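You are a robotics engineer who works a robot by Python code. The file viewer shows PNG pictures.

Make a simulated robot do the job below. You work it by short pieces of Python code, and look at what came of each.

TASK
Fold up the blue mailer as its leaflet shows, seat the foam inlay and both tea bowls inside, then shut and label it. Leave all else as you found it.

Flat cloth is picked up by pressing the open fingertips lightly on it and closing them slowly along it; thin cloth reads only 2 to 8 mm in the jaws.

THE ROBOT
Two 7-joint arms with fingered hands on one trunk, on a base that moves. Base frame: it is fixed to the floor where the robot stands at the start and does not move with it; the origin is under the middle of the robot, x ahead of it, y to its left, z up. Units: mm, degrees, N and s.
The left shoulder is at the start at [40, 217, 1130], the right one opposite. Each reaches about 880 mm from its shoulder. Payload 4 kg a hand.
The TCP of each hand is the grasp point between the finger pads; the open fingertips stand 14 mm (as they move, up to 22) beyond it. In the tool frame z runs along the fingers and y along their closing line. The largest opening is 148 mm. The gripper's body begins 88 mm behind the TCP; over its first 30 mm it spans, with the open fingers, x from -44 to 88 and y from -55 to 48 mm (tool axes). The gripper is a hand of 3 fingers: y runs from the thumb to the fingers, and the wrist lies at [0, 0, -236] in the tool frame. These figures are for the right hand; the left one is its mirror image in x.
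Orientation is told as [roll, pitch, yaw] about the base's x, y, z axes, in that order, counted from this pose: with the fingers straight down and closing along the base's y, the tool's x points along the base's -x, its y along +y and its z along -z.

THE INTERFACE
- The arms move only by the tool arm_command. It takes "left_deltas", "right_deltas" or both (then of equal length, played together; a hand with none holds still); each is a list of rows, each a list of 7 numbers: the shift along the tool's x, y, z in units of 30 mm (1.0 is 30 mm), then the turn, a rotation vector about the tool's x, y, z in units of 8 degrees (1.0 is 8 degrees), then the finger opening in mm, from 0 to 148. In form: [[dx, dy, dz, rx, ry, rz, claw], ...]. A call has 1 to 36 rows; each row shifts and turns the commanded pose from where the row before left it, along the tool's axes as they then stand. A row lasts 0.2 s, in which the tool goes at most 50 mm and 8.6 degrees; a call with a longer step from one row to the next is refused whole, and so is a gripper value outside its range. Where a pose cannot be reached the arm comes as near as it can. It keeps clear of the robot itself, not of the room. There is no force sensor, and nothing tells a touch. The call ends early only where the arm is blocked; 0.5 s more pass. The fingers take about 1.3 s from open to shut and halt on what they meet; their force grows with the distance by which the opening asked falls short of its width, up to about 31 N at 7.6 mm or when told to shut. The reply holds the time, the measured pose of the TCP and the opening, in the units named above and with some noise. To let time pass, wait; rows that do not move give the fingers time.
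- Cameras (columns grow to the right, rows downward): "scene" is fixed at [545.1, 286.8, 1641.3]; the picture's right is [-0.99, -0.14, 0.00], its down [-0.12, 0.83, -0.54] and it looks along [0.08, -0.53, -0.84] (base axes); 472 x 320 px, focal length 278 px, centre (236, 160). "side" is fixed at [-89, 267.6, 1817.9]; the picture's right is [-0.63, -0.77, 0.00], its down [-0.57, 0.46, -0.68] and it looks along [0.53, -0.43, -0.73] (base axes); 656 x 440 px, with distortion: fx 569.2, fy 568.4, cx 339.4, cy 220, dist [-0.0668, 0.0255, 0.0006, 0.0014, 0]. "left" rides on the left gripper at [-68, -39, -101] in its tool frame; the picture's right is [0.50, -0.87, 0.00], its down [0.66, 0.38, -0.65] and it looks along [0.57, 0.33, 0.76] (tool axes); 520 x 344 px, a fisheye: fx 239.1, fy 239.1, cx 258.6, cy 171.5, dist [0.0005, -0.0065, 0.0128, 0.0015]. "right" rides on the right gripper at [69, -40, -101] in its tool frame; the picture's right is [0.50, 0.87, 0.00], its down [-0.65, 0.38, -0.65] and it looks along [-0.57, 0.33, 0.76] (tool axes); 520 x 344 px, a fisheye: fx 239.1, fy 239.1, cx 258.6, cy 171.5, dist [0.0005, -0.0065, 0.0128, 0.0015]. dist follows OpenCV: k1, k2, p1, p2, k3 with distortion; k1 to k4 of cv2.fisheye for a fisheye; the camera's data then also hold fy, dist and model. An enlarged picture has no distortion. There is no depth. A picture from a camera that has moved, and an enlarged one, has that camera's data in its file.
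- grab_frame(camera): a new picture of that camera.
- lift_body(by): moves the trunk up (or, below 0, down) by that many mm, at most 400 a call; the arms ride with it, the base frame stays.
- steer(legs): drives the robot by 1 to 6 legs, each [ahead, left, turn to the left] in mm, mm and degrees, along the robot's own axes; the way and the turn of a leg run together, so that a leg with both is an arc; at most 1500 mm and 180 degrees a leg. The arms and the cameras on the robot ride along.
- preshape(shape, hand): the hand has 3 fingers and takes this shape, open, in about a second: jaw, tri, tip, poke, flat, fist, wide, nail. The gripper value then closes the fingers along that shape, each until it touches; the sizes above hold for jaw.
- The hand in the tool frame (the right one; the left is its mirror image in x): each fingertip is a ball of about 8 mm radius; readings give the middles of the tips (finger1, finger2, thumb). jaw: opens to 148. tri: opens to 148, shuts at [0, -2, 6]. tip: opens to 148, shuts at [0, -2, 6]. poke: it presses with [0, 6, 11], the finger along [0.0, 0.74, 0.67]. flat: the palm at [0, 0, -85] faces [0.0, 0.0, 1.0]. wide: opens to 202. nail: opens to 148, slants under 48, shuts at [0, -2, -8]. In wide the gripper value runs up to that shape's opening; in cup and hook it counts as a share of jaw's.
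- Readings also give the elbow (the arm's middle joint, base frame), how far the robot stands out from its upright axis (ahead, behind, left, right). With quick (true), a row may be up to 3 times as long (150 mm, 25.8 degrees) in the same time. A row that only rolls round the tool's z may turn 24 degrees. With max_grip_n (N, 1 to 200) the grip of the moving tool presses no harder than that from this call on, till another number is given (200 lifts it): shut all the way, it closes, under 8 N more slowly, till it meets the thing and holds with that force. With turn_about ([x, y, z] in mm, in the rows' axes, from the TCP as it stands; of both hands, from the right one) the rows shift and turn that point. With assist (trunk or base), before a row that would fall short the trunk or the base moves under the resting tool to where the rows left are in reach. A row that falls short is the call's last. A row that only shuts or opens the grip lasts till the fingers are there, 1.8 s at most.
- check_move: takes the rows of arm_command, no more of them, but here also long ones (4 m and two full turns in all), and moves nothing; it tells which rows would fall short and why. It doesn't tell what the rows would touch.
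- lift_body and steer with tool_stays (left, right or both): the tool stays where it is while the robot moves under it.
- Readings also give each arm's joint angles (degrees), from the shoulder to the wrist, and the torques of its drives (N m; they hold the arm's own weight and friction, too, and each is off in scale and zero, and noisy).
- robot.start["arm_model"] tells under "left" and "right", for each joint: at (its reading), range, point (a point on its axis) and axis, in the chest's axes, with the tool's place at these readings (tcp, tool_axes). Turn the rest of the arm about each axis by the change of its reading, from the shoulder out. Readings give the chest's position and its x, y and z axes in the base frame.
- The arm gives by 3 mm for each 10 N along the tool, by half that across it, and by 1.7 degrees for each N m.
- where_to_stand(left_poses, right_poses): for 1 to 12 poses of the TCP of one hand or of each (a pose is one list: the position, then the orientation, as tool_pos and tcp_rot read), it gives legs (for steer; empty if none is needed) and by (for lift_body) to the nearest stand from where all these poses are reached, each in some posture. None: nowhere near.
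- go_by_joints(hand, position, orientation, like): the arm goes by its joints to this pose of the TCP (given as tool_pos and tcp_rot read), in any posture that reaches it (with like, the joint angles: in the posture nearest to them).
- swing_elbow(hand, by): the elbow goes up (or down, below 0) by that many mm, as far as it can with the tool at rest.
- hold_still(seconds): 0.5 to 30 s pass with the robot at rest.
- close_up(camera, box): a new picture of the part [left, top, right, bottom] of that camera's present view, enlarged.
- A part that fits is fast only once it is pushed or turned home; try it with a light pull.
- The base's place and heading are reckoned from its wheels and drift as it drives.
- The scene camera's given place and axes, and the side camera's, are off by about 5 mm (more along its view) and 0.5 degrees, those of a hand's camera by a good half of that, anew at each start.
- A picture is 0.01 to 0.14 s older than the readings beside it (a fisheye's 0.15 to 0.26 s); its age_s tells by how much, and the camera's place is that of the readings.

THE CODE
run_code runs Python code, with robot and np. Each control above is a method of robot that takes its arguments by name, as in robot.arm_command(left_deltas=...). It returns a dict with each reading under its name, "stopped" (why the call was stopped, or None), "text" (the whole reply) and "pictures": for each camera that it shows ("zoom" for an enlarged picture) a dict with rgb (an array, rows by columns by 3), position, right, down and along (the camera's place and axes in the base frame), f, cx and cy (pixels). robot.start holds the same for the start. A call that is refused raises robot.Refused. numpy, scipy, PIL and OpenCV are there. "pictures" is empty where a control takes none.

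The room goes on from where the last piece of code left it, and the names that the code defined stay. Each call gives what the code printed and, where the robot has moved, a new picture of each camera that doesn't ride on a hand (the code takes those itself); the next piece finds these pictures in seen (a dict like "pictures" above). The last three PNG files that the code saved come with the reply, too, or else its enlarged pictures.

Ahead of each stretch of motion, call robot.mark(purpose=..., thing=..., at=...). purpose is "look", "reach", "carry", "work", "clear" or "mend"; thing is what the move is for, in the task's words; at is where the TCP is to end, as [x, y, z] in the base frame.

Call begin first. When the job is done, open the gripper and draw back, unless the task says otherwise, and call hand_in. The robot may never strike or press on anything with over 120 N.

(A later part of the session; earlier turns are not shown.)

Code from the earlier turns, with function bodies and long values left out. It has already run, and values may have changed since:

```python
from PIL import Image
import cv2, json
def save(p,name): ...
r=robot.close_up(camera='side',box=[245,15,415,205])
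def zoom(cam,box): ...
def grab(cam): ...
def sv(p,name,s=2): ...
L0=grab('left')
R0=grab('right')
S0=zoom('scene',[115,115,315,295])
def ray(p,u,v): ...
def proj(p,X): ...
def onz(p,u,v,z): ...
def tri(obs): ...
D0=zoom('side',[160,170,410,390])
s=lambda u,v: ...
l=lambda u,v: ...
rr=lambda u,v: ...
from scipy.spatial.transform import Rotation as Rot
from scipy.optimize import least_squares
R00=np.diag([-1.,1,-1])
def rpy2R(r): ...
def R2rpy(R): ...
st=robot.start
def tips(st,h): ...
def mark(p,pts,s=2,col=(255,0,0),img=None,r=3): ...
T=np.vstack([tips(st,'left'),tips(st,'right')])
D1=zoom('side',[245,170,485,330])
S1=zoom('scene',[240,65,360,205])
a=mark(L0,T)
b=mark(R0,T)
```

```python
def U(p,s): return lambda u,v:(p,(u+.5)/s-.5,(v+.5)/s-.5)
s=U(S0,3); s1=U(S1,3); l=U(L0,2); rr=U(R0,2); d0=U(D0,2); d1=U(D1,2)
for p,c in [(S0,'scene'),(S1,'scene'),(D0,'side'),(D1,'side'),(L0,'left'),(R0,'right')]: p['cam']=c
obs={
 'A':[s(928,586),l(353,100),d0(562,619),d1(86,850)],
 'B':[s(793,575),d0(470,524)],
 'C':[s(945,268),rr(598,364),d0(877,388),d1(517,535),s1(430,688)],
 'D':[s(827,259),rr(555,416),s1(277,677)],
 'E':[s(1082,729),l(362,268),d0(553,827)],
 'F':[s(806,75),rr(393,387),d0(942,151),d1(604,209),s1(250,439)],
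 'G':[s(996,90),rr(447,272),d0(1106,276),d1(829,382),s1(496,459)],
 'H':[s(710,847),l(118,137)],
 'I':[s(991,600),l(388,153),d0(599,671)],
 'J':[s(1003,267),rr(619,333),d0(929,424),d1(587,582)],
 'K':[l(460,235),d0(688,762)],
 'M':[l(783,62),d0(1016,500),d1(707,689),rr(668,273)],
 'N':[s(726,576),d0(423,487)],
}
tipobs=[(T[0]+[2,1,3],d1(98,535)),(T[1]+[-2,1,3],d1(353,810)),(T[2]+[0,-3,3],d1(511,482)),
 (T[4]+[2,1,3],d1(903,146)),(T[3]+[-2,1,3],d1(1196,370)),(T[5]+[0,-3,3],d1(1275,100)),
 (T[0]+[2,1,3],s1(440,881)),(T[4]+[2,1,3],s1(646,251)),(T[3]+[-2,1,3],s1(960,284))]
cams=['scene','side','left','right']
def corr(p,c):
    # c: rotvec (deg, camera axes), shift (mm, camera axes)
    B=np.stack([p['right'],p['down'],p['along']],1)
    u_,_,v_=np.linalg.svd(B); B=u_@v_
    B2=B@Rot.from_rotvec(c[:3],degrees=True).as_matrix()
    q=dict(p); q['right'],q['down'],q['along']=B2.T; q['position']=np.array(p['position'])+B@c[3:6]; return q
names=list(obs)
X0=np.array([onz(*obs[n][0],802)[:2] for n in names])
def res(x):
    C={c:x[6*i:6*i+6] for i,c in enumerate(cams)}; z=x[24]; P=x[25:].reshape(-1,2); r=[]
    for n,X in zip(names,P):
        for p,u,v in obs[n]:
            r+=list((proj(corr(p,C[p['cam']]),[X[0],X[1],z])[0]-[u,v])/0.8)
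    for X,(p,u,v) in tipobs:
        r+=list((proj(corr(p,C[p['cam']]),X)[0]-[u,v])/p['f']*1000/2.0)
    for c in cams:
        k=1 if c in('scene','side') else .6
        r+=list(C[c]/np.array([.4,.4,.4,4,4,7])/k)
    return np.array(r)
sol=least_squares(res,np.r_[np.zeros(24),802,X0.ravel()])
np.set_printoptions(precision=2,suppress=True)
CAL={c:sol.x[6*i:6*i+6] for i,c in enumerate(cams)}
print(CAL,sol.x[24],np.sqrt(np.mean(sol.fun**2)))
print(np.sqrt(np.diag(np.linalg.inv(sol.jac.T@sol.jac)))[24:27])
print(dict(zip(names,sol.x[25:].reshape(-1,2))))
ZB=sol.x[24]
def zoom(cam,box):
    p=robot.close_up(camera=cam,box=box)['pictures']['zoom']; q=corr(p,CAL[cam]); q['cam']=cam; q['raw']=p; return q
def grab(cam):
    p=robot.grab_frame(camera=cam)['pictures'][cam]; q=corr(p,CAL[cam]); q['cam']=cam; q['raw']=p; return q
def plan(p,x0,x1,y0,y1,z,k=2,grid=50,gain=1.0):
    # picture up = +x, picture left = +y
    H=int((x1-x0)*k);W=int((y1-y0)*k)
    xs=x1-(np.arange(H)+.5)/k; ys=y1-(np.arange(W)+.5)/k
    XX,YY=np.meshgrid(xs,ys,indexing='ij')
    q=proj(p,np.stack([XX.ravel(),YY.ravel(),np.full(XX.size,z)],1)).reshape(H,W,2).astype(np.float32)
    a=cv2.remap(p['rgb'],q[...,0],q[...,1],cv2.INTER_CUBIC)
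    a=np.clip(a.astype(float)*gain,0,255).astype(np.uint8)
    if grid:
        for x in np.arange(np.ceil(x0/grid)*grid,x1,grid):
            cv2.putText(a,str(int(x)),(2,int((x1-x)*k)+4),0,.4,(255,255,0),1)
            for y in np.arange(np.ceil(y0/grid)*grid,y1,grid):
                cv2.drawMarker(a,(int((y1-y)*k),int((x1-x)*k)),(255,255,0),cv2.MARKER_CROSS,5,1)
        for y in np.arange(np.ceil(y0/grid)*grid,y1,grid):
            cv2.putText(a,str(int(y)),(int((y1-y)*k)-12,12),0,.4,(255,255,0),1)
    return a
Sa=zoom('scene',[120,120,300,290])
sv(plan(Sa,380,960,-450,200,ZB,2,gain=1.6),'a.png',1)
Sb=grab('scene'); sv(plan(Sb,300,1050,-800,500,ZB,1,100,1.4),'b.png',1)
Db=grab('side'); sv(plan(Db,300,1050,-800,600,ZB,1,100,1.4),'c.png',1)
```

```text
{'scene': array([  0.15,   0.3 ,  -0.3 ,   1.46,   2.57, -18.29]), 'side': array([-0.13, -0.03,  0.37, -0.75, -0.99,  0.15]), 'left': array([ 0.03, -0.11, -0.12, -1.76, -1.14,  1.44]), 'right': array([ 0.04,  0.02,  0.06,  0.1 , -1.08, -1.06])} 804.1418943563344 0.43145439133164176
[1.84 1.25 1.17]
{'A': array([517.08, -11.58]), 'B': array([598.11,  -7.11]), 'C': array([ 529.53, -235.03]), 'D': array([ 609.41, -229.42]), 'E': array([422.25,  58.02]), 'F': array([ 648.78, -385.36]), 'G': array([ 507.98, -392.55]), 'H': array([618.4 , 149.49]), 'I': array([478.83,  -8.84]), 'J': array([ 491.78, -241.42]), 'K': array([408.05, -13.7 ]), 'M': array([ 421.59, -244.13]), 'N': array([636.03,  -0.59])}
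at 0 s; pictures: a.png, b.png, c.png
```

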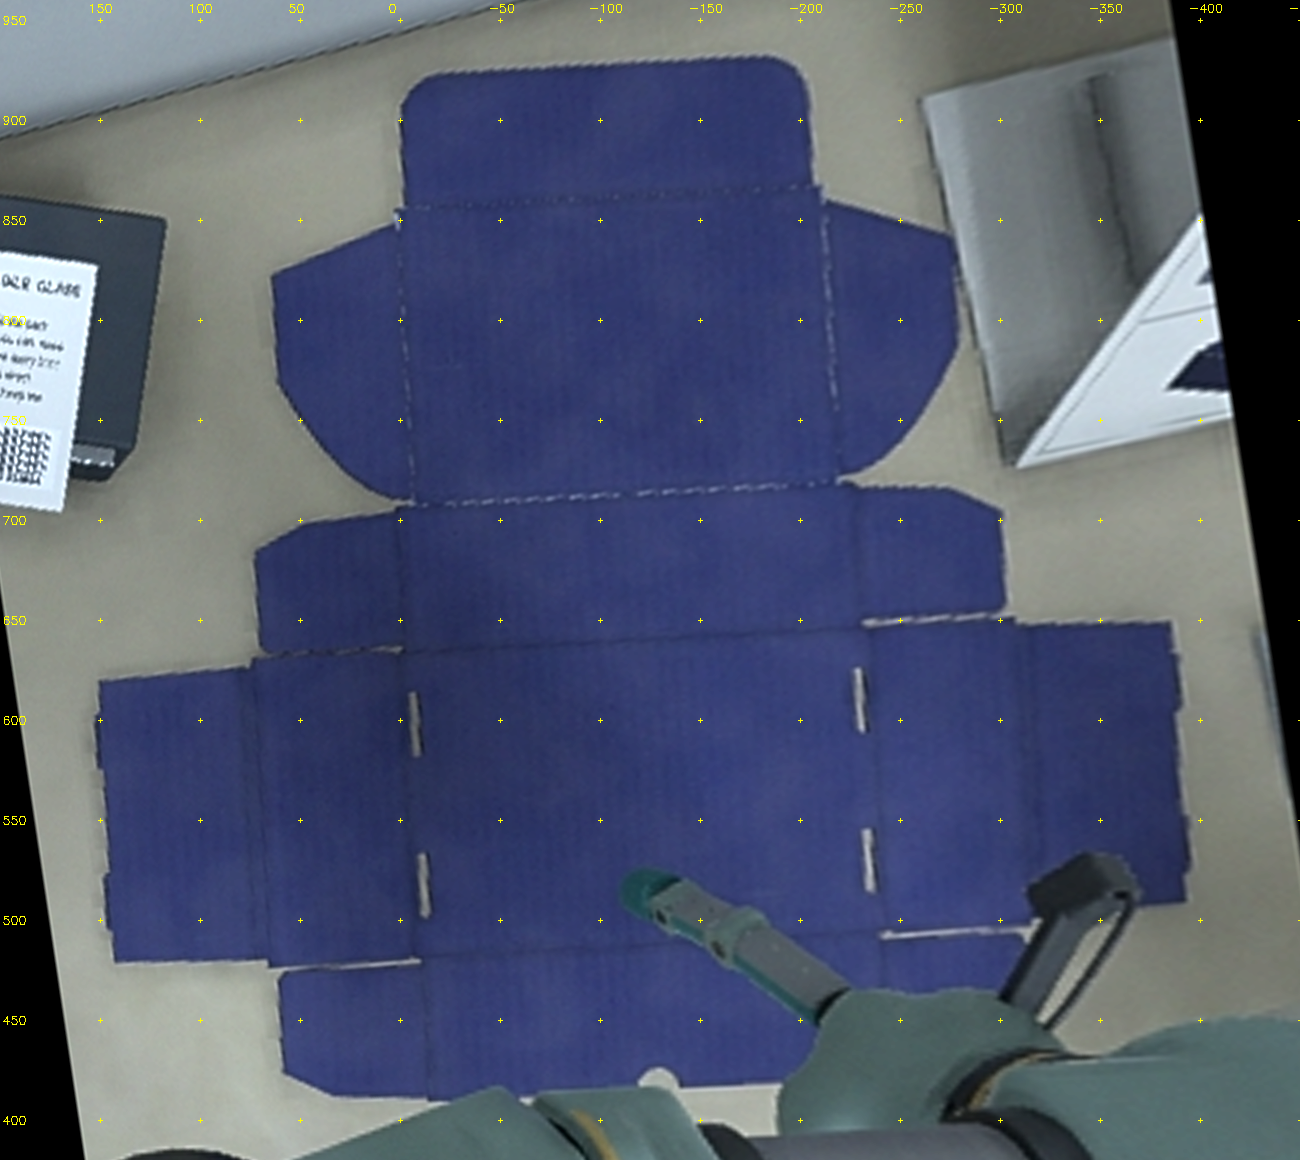

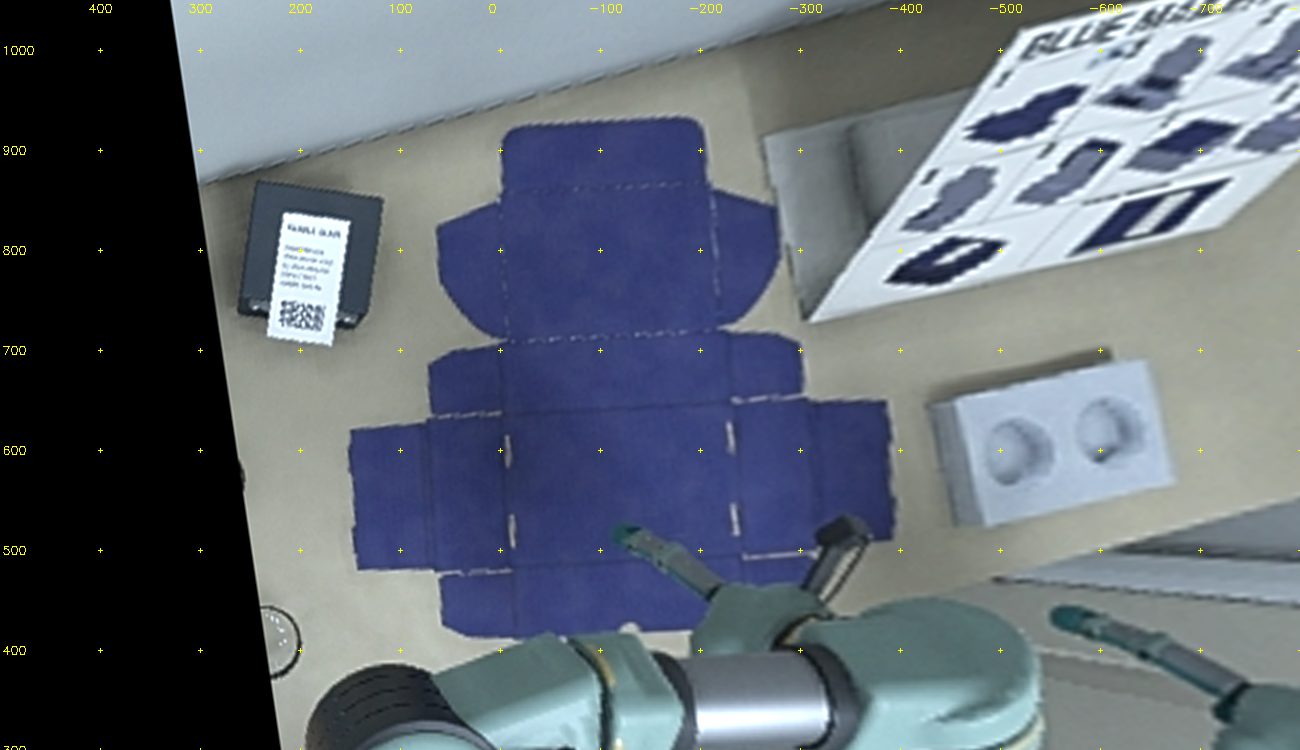

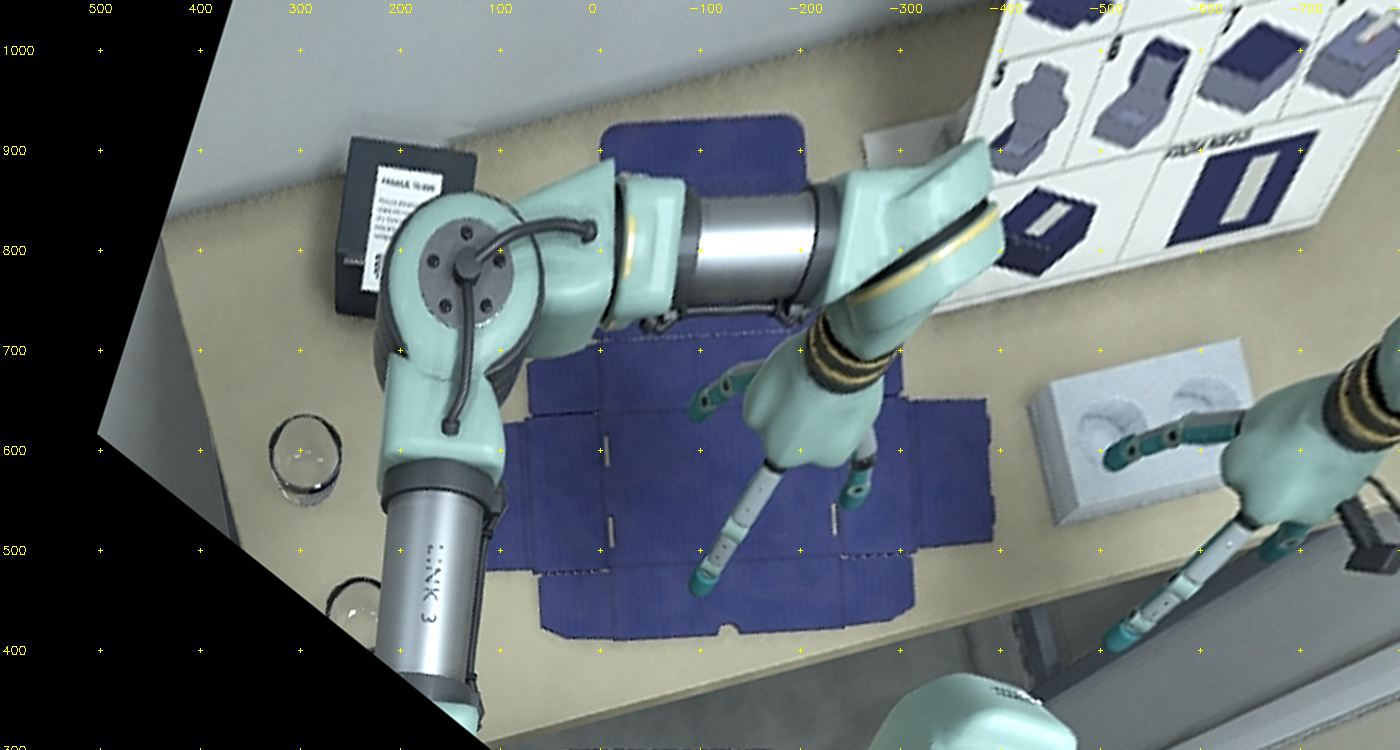

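```python
BOX=[563.5,-120.8,3.1]
def B2W(P,box=None):
    box=box or BOX; P=np.array(P,float); R=Rot.from_euler('z',box[2],degrees=True).as_matrix()
    return P@R.T+[box[0],box[1],ZT]
def W2B(P,box=None):
    box=box or BOX; P=np.array(P,float); R=Rot.from_euler('z',box[2],degrees=True).as_matrix()
    return (P-[box[0],box[1],ZT])@R
ZT=802.0
def planb(p,x0,x1,y0,y1,z,k=2,grid=50,gain=1.0):
    H=int((x1-x0)*k);W=int((y1-y0)*k)
    xs=x1-(np.arange(H)+.5)/k; ys=y1-(np.arange(W)+.5)/k
    XX,YY=np.meshgrid(xs,ys,indexing='ij')
    q=proj(p,B2W(np.stack([XX.ravel(),YY.ravel(),np.full(XX.size,z)],1))).reshape(H,W,2).astype(np.float32)
    a=cv2.remap(p['rgb'],q[...,0],q[...,1],cv2.INTER_CUBIC)
    a=np.clip(a.astype(float)*gain,0,255).astype(np.uint8)
    if grid:
        for x in np.arange(np.ceil(x0/grid)*grid,x1,grid):
            cv2.putText(a,str(int(x)),(2,int((x1-x)*k)+4),0,.4,(255,255,0),1)
            for y in np.arange(np.ceil(y0/grid)*grid,y1,grid):
                cv2.drawMarker(a,(int((y1-y)*k),int((x1-x)*k)),(255,255,0),cv2.MARKER_CROSS,5,1)
        for y in np.arange(np.ceil(y0/grid)*grid,y1,grid):
            cv2.putText(a,str(int(y)),(int((y1-y)*k)-12,12),0,.4,(255,255,0),1)
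    return a
def zavg(cam,box,n=4):
    ps=[zoom(cam,box) for _ in range(n)]; p=ps[0]; p['rgb']=np.mean([q['rgb'] for q in ps],0).astype(np.uint8); return p
z1=zavg('scene',[195,208,280,284]); sv(planb(z1,-160,160,80,290,2,4,20,2.2),'a.png',1)
z2=zavg('side',[300,195,409,275]); sv(planb(z2,-160,100,-290,-80,2,4,20,2.2),'b.png',1)
z3=zavg('scene',[128,140,215,242]); sv(planb(z3,130,380,-190,190,2,3,20,2.2),'c.png',1)
```

```text
at 0 s; pictures: a.png, b.png, c.png
```

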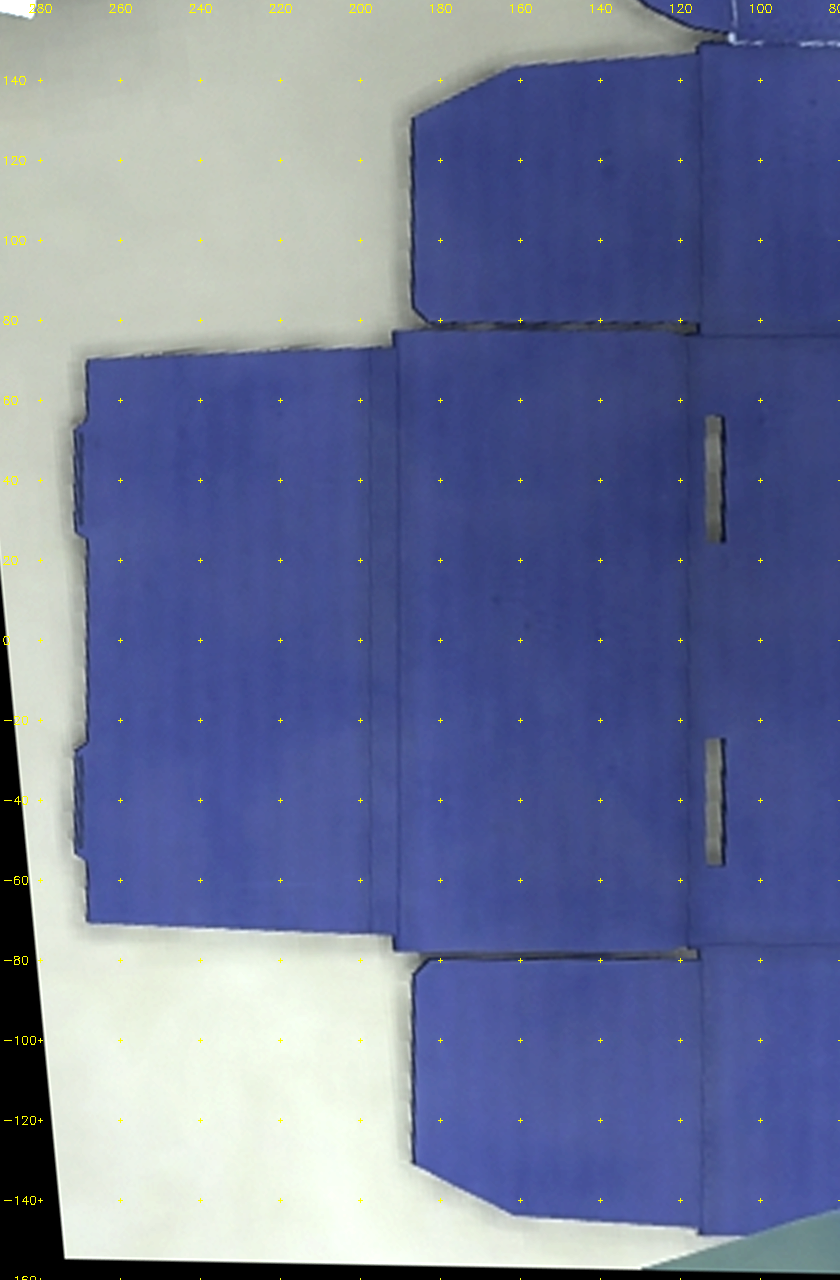

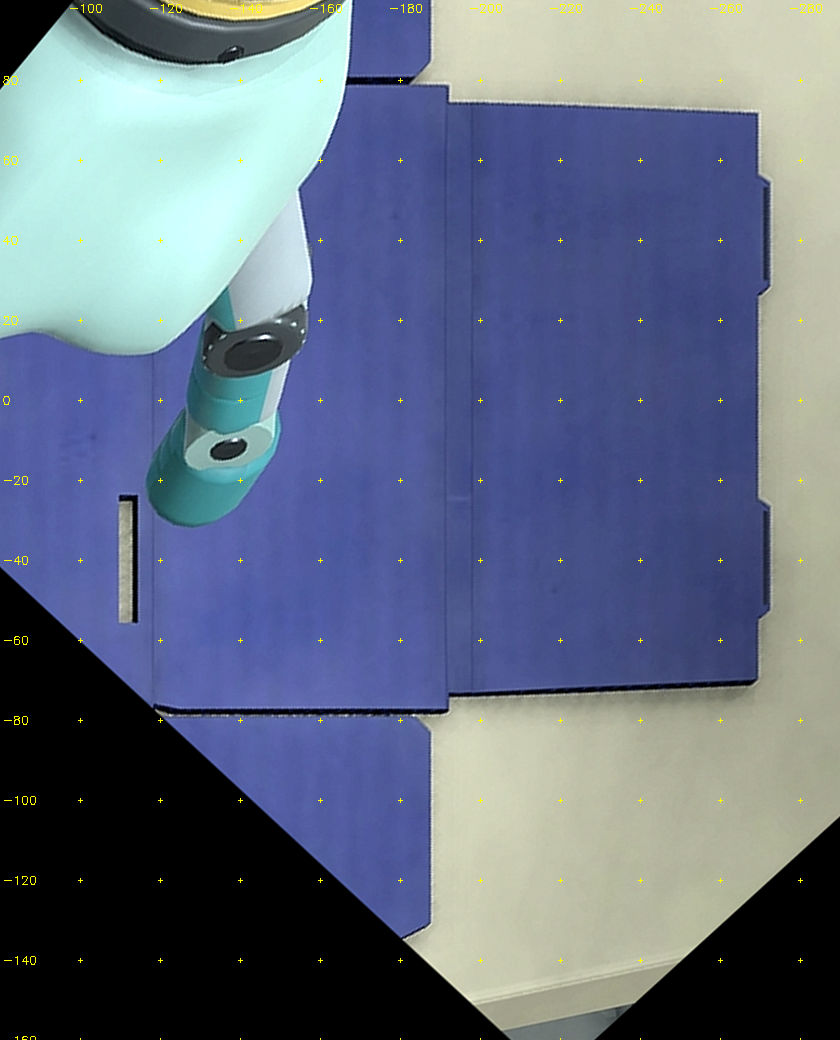

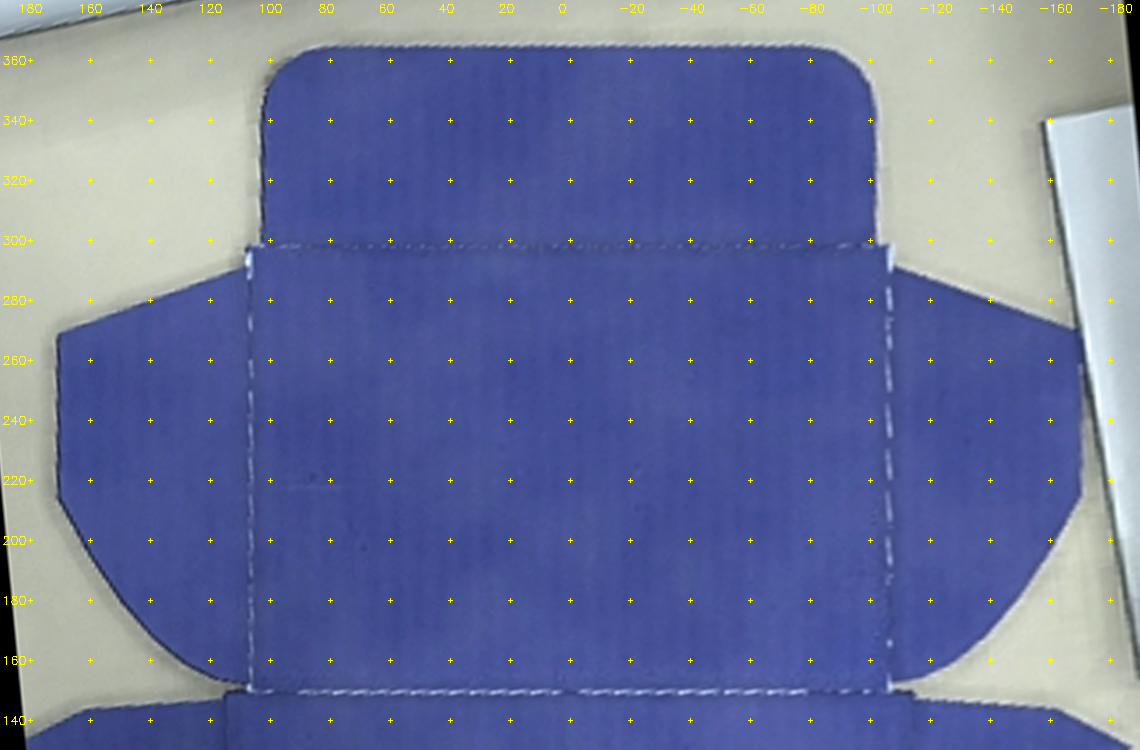

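```python
b1=zavg('side',[70,350,200,440]); sv(b1,'a.png',2)
b2=zavg('scene',[115,242,200,320]); sv(b2,'b.png',3)
b3=zavg('side',[55,240,160,330]); sv(b3,'c.png',2)
```

```text
at 0 s; pictures: a.png, b.png, c.png
```

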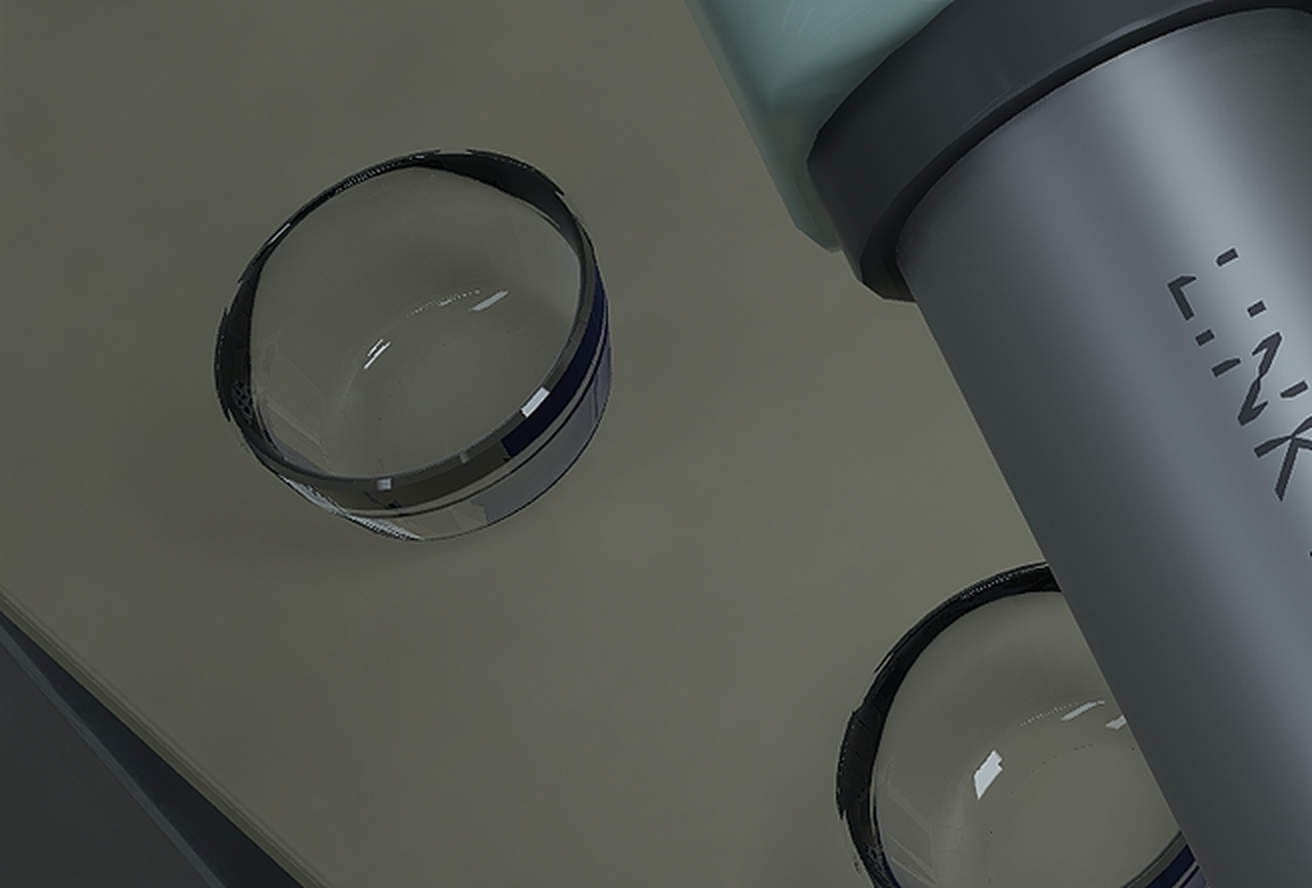

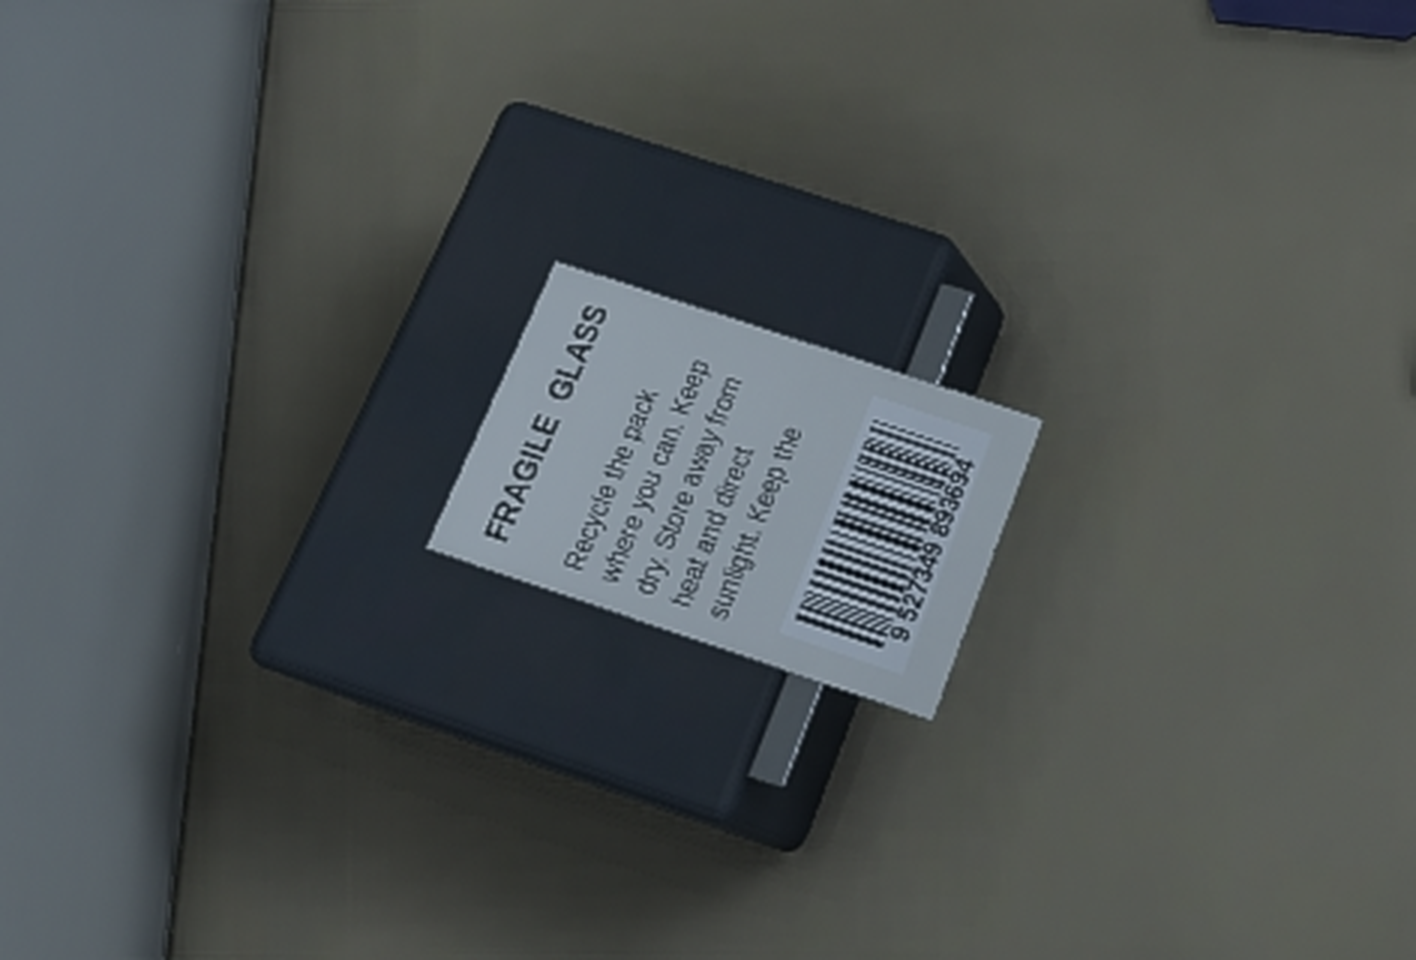

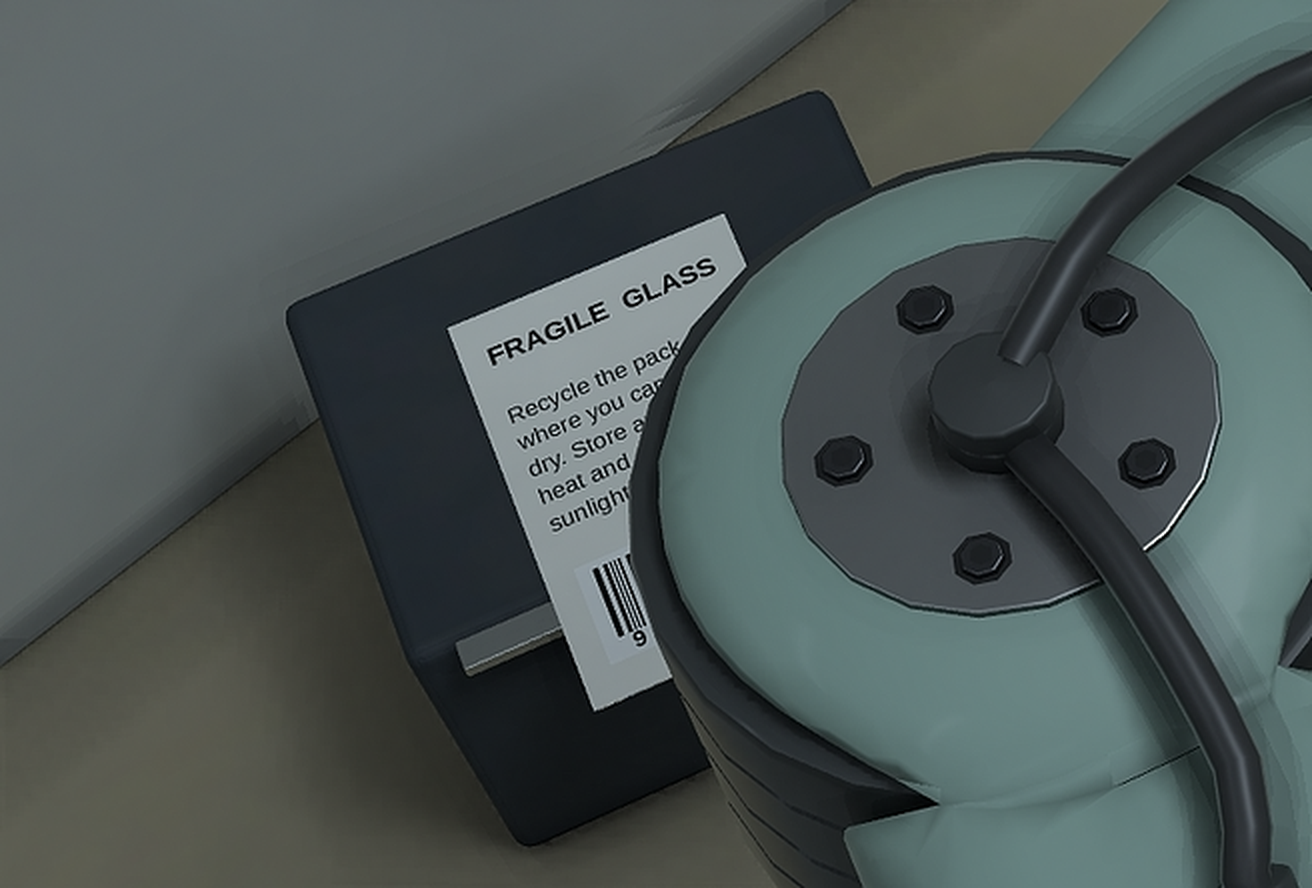

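```python
q1=zavg('scene',[280,100,472,320],2); q1b=(np.clip(q1['rgb']*1.5,0,255)).astype(np.uint8); sv(q1b,'a.png',3)
q2=zavg('side',[260,240,560,440],2); sv((np.clip(q2['rgb']*1.7,0,255)).astype(np.uint8),'b.png',2)
q3=zavg('scene',[130,5,280,160],2); sv((np.clip(q3['rgb']*1.3,0,255)).astype(np.uint8),'c.png',3)
```

```text
at 0 s; pictures: a.png, b.png, c.png
```

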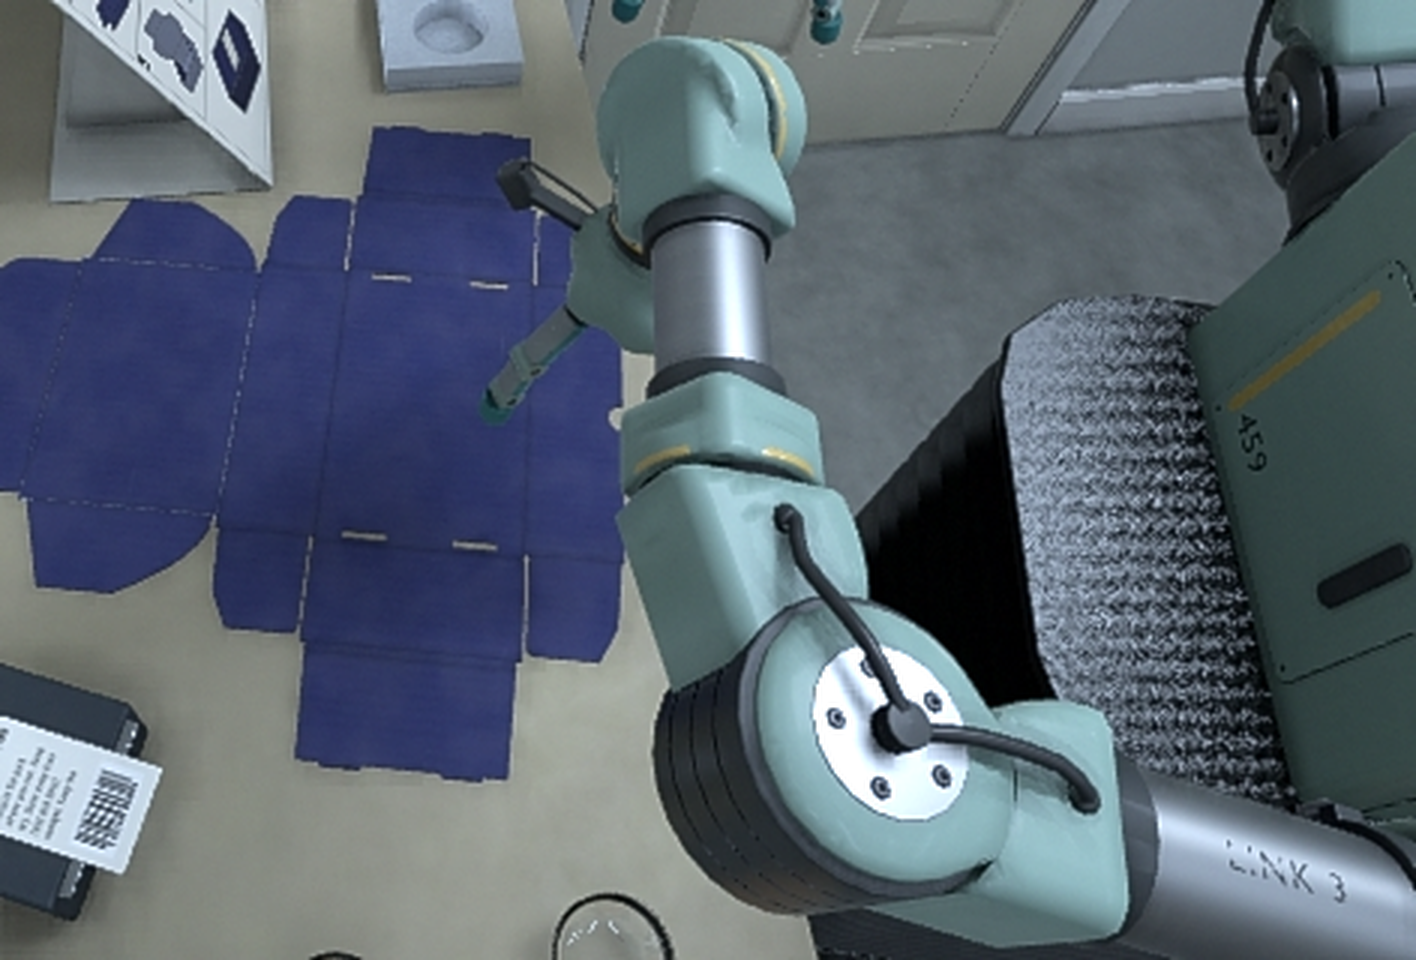

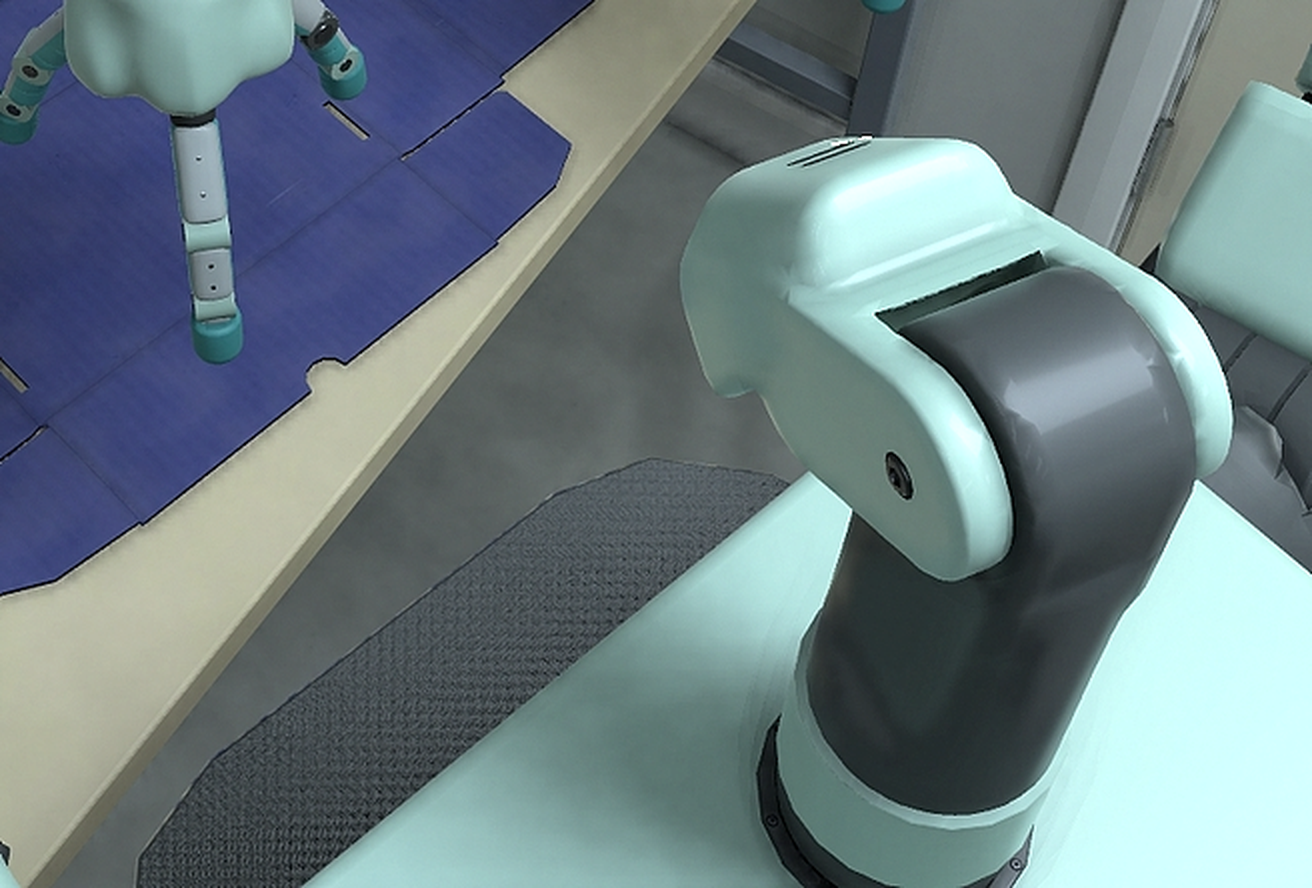

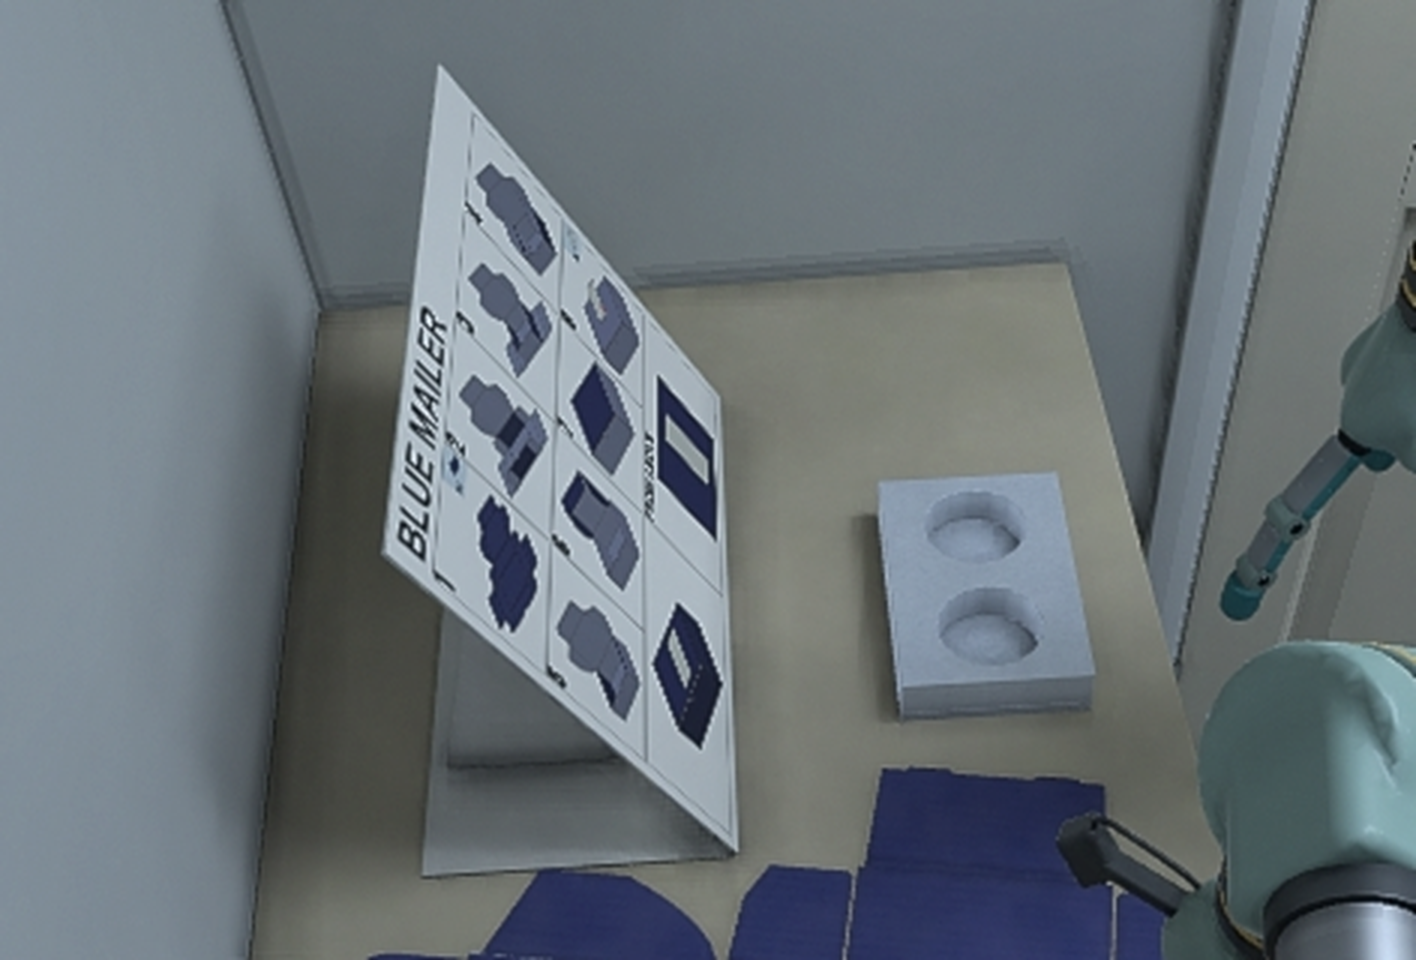

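```python
a=U(q1,3); b=U(q2,2); c=U(q3,3)
np.set_printoptions(precision=1,suppress=True)
print('col',tri([a(1007,340),b(552,495)]),tri([a(1058,299),b(648,459)]),tri([a(1040,655),b(215,757)]))
for uv in [(755,0),(400,440),(35,860)]: print('edge',onz(*b(*uv),ZT))
print('edge',onz(*c(1068,263),ZT),onz(*c(1180,680),ZT), 'wall',onz(*c(322,308),ZT),onz(*c(250,950),ZT))
Zl=corr(r['pictures']['zoom'],CAL['side']); zl=U(Zl,1)
print('leaf',tri([c(441,65),zl(404,22)]),tri([c(384,553),zl(155,191)]),tri([c(719,397),zl(497,252)]),onz(*c(738,851),ZT),onz(*c(424,876),ZT))
D1c=corr(D1,CAL['side']); d1=U(D1c,2); S1c=corr(S1,CAL['scene']); s1=U(S1c,3)
print('foam',tri([s1(271,349),d1(686,126)]),tri([s1(484,337),d1(915,244)]),tri([s1(272,386),d1(682,175)]),tri([s1(478,373),d1(908,294)]))
l2=U(b2,3); l3=U(b3,2)
print('label',tri([l2(556,261),l3(724,213)]),tri([l2(426,547),l3(447,327)]),tri([l2(933,719),l3(594,712)]))
```

```text
col (array([ 222. ,  -90.4, 1021. ]), [14.3, 14.3]) (array([ 200.6, -113. , 1043.9]), [10.5, 10.5]) (array([ 221.6,   76.5, 1006.9]), [0.5, 0.5])
edge [ 452.6 -461.3  802. ]
edge [ 367.4 -134.   802. ]
edge [312.5 112.4 802. ]
edge [ 580.7 -918.7  802. ] [ 466.3 -490.2  802. ] wall [1147.1 -772.6  802. ] [ 996.  -194.9  802. ]
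leaf (array([ 963.5, -674.4, 1067.9]), [1.0, 1.0]) (array([ 871.3, -269.6, 1066.5]), [0.8, 0.8]) (array([ 821.4, -714.1,  805.2]), [0.3, 0.3]) [ 726.3 -309.3  802. ] [ 910.7 -262.1  802. ]
foam (array([ 642.5, -427.7,  835.1]), [0.6, 0.6]) (array([ 523.4, -455.5,  835. ]), [0.7, 0.7]) (array([ 641.4, -425.6,  805.8]), [0.6, 0.6]) (array([ 523.6, -455.7,  802.9]), [0.3, 0.3])
label (array([801.4, 165. , 879.7]), [0.2, 0.2]) (array([809.7, 224.1, 880. ]), [0.3, 0.3]) (array([697.6, 239.9, 877.9]), [0.5, 0.5])
at 0 s; pictures: none, as the robot has not moved
```

```python
Rr=rpy2R(st['right_tcp_rot']); pr=np.array(st['right_tool_pos'])
for o in [[d1(953,71),s1(709,174)],[d1(914,127),s1(672,231)],[d1(903,146),s1(646,251)],[d1(1195,97),s1(932,98)],[d1(1202,237),s1(962,193)],[d1(1198,330),s1(962,257)],[d1(1196,370),s1(960,284)]]:
    X,e=tri(o); t=Rr.T@(X-pr); print(t,round(np.hypot(*t[:2]),1),e)
AM=st['arm_model']
def fk(h,q,pts=False):
    m=AM[h]; R=np.eye(3); t=np.zeros(3); P=[];A=[]
    for i in range(7):
        p=np.array(m['point'][i]); a=np.array(m['axis'][i]); a=a/np.linalg.norm(a)
        P.append(R@p+t); A.append(R@a)
        Ri=Rot.from_rotvec(a*np.radians(q[i]-m['at'][i])).as_matrix()
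        t=t+R@(p-Ri@p); R=R@Ri
    tcp=R@np.array(m['tcp'])+t; Rt=R@np.array(m['tool_axes']).T
    return (tcp,Rt,np.array(P),np.array(A)) if pts else (tcp,Rt)
for h in('left','right'):
    p,R,P,A=fk(h,st[h+'_joint angles'],True); C=np.array(st['chest axes']).T
    print(C@p+st['chest position'],st[h+'_tool_pos'],np.linalg.norm(P[3]-P[1]),np.linalg.norm(P[5]-P[3]),np.linalg.norm(p-P[5]))
import inspect
print([m for m in dir(robot) if not m.startswith('_')])
r_=robot.where_to_stand(left_poses=[[563,0,820,0,0,0],[680,50,820,0,0,0],[420,-120,820,0,0,-90]],right_poses=[[563,-240,820,0,0,0],[680,-280,820,0,0,0]])
print(r_['text'])
```

```text
[-53.6  42.5 -48.1] 68.4 [0.4, 0.4]
[-64.   47.5 -16.1] 79.7 [0.0, 0.0]
[-72.8  42.    3.5] 84.0 [0.1, 0.1]
[ 34.1  21.5 -85.6] 40.3 [1.2, 1.2]
[ 58.   35.4 -46.6] 67.9 [0.8, 0.8]
[ 68.1  40.4 -12.6] 79.2 [0.1, 0.1]
[72.  41.8  3.4] 83.3 [0.3, 0.3]
[442.1 -80.2 979.9] [446.2, -81.0, 975.8] 366.4303082364078 279.40161478441394 235.6064727427461
[ 379.5 -402.6 1012.3] [383.9, -405.0, 1009.2] 366.3972451306686 279.4028616658486 235.70689425198745
['Refused', 'start']
legs: [[150.0, -75.0, 0.0]]
by: -200.0
at 0 s; pictures: scene, side
```

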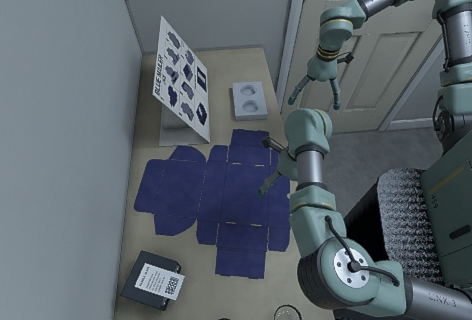

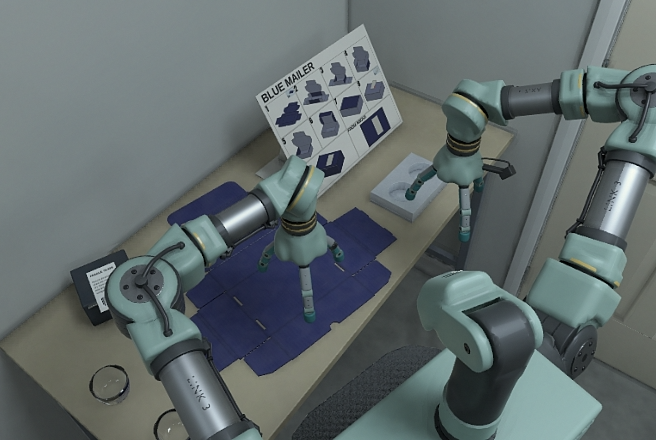

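```python
from scipy.spatial.transform import Slerp
LAST=dict(st); CMD={}; GR={'left':148.,'right':148.}
def upd(r):
    for k,v in r.items():
        if k not in('pictures',): LAST[k]=v
    return r
def meas(h): return np.array(LAST[h+'_tool_pos'],float), rpy2R(LAST[h+'_tcp_rot'])
def sync(h=None):
    for k in ([h] if h else ['left','right']): CMD[k]=meas(k)
def rep():
    for h in('left','right'):
        p,R=meas(h); e=p-CMD[h][0]; a=Rot.from_matrix(R@CMD[h][1].T).as_rotvec(degrees=True)
        print(h,'box',W2B(p),'err',e,a,'w',LAST[h+'_width'],'q',np.array(LAST[h+'_joint angles']).round(0),'tq',LAST[h+'_joint torques'])
    print('t',LAST['t'],'stopped',LAST['stopped'])
robot.mark(purpose='reach',thing='blue mailer',at=[536,-216,976])
r=upd(robot.steer(legs=[[90,-135,0]])); print(r['text'])
r=upd(robot.preshape(shape='nail',hand='left')); print(r['text'])
sync()
```

```text
t: 2.2
left_tool_pos: [531.6, -216.9, 976.9]
left_tcp_rot: [0.0, 0.0, -0.1]
left_width: 148.2
left_shape: jaw
left_fingertips: [[-71.6, 41.1, 6.4], [70.5, 41.4, 5.9], [0.3, -81.4, 6.3]]
left_joint angles: [102.8, 1.6, -91.1, 88.7, -112.2, 108.8, -37.9]
left_joint torques: [18.3, 0.56, 6.81, -1.72, 0.11, 0.14, -0.07]
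left_elbow: [485.9, 60.3, 1210.7]
right_tool_pos: [470.4, -537.2, 1008.8]
right_tcp_rot: [0.2, 0.1, 0.0]
right_width: 147.7
right_shape: jaw
right_fingertips: [[70.6, 40.8, 5.7], [-71.1, 41.5, 5.8], [-0.1, -81.9, 6.1]]
right_joint angles: [-16.5, 128.7, 9.3, 114.9, -81.0, 78.5, 95.1]
right_joint torques: [9.18, 11.17, 5.21, -2.35, -0.06, 0.08, -0.05]
right_elbow: [222.0, -633.1, 1344.1]
trunk travel left (down, up): [-300.0, 206.0]
robot x, y, heading: [85.9, -133.0, -0.1]
stands out: [540.0, 276.0, 276.0, 580.0]
chest position: [91.5, -135.5, 1129.2]
chest axes: [[1.0, -0.0017, -0.0036], [0.0017, 1.0, 0.0013], [0.0036, -0.0013, 1.0]]
t: 3.1
left_tool_pos: [532.5, -216.7, 975.2]
left_tcp_rot: [0.1, 0.0, -0.1]
left_width: 148.2
left_shape: nail
left_fingertips: [[-71.6, 41.1, 6.4], [70.5, 41.4, 5.9], [0.3, -81.4, 6.3]]
left_joint angles: [102.8, 1.5, -91.2, 88.7, -112.2, 108.8, -37.9]
left_joint torques: [18.42, 0.9, 6.9, -1.41, 0.09, 0.15, -0.05]
left_elbow: [485.9, 60.3, 1210.7]
right_tool_pos: [469.6, -539.5, 1008.1]
right_tcp_rot: [0.3, 0.1, 0.0]
right_width: 147.7
right_shape: jaw
right_fingertips: [[70.6, 40.8, 5.7], [-71.1, 41.5, 5.8], [-0.1, -81.9, 6.1]]
right_joint angles: [-16.6, 128.7, 9.3, 114.9, -81.0, 78.5, 95.0]
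right_joint torques: [9.66, 11.97, 5.42, -2.28, -0.07, 0.12, 0.02]
right_elbow: [222.0, -633.1, 1344.1]
trunk travel left (down, up): [-300.0, 206.0]
robot x, y, heading: [85.9, -132.9, -0.1]
stands out: [540.0, 276.0, 276.0, 582.0]
chest position: [91.8, -137.2, 1128.7]
chest axes: [[1.0, -0.0018, -0.004], [0.0018, 1.0, 0.0021], [0.004, -0.0021, 1.0]]
at 3 s; pictures: scene, side
```

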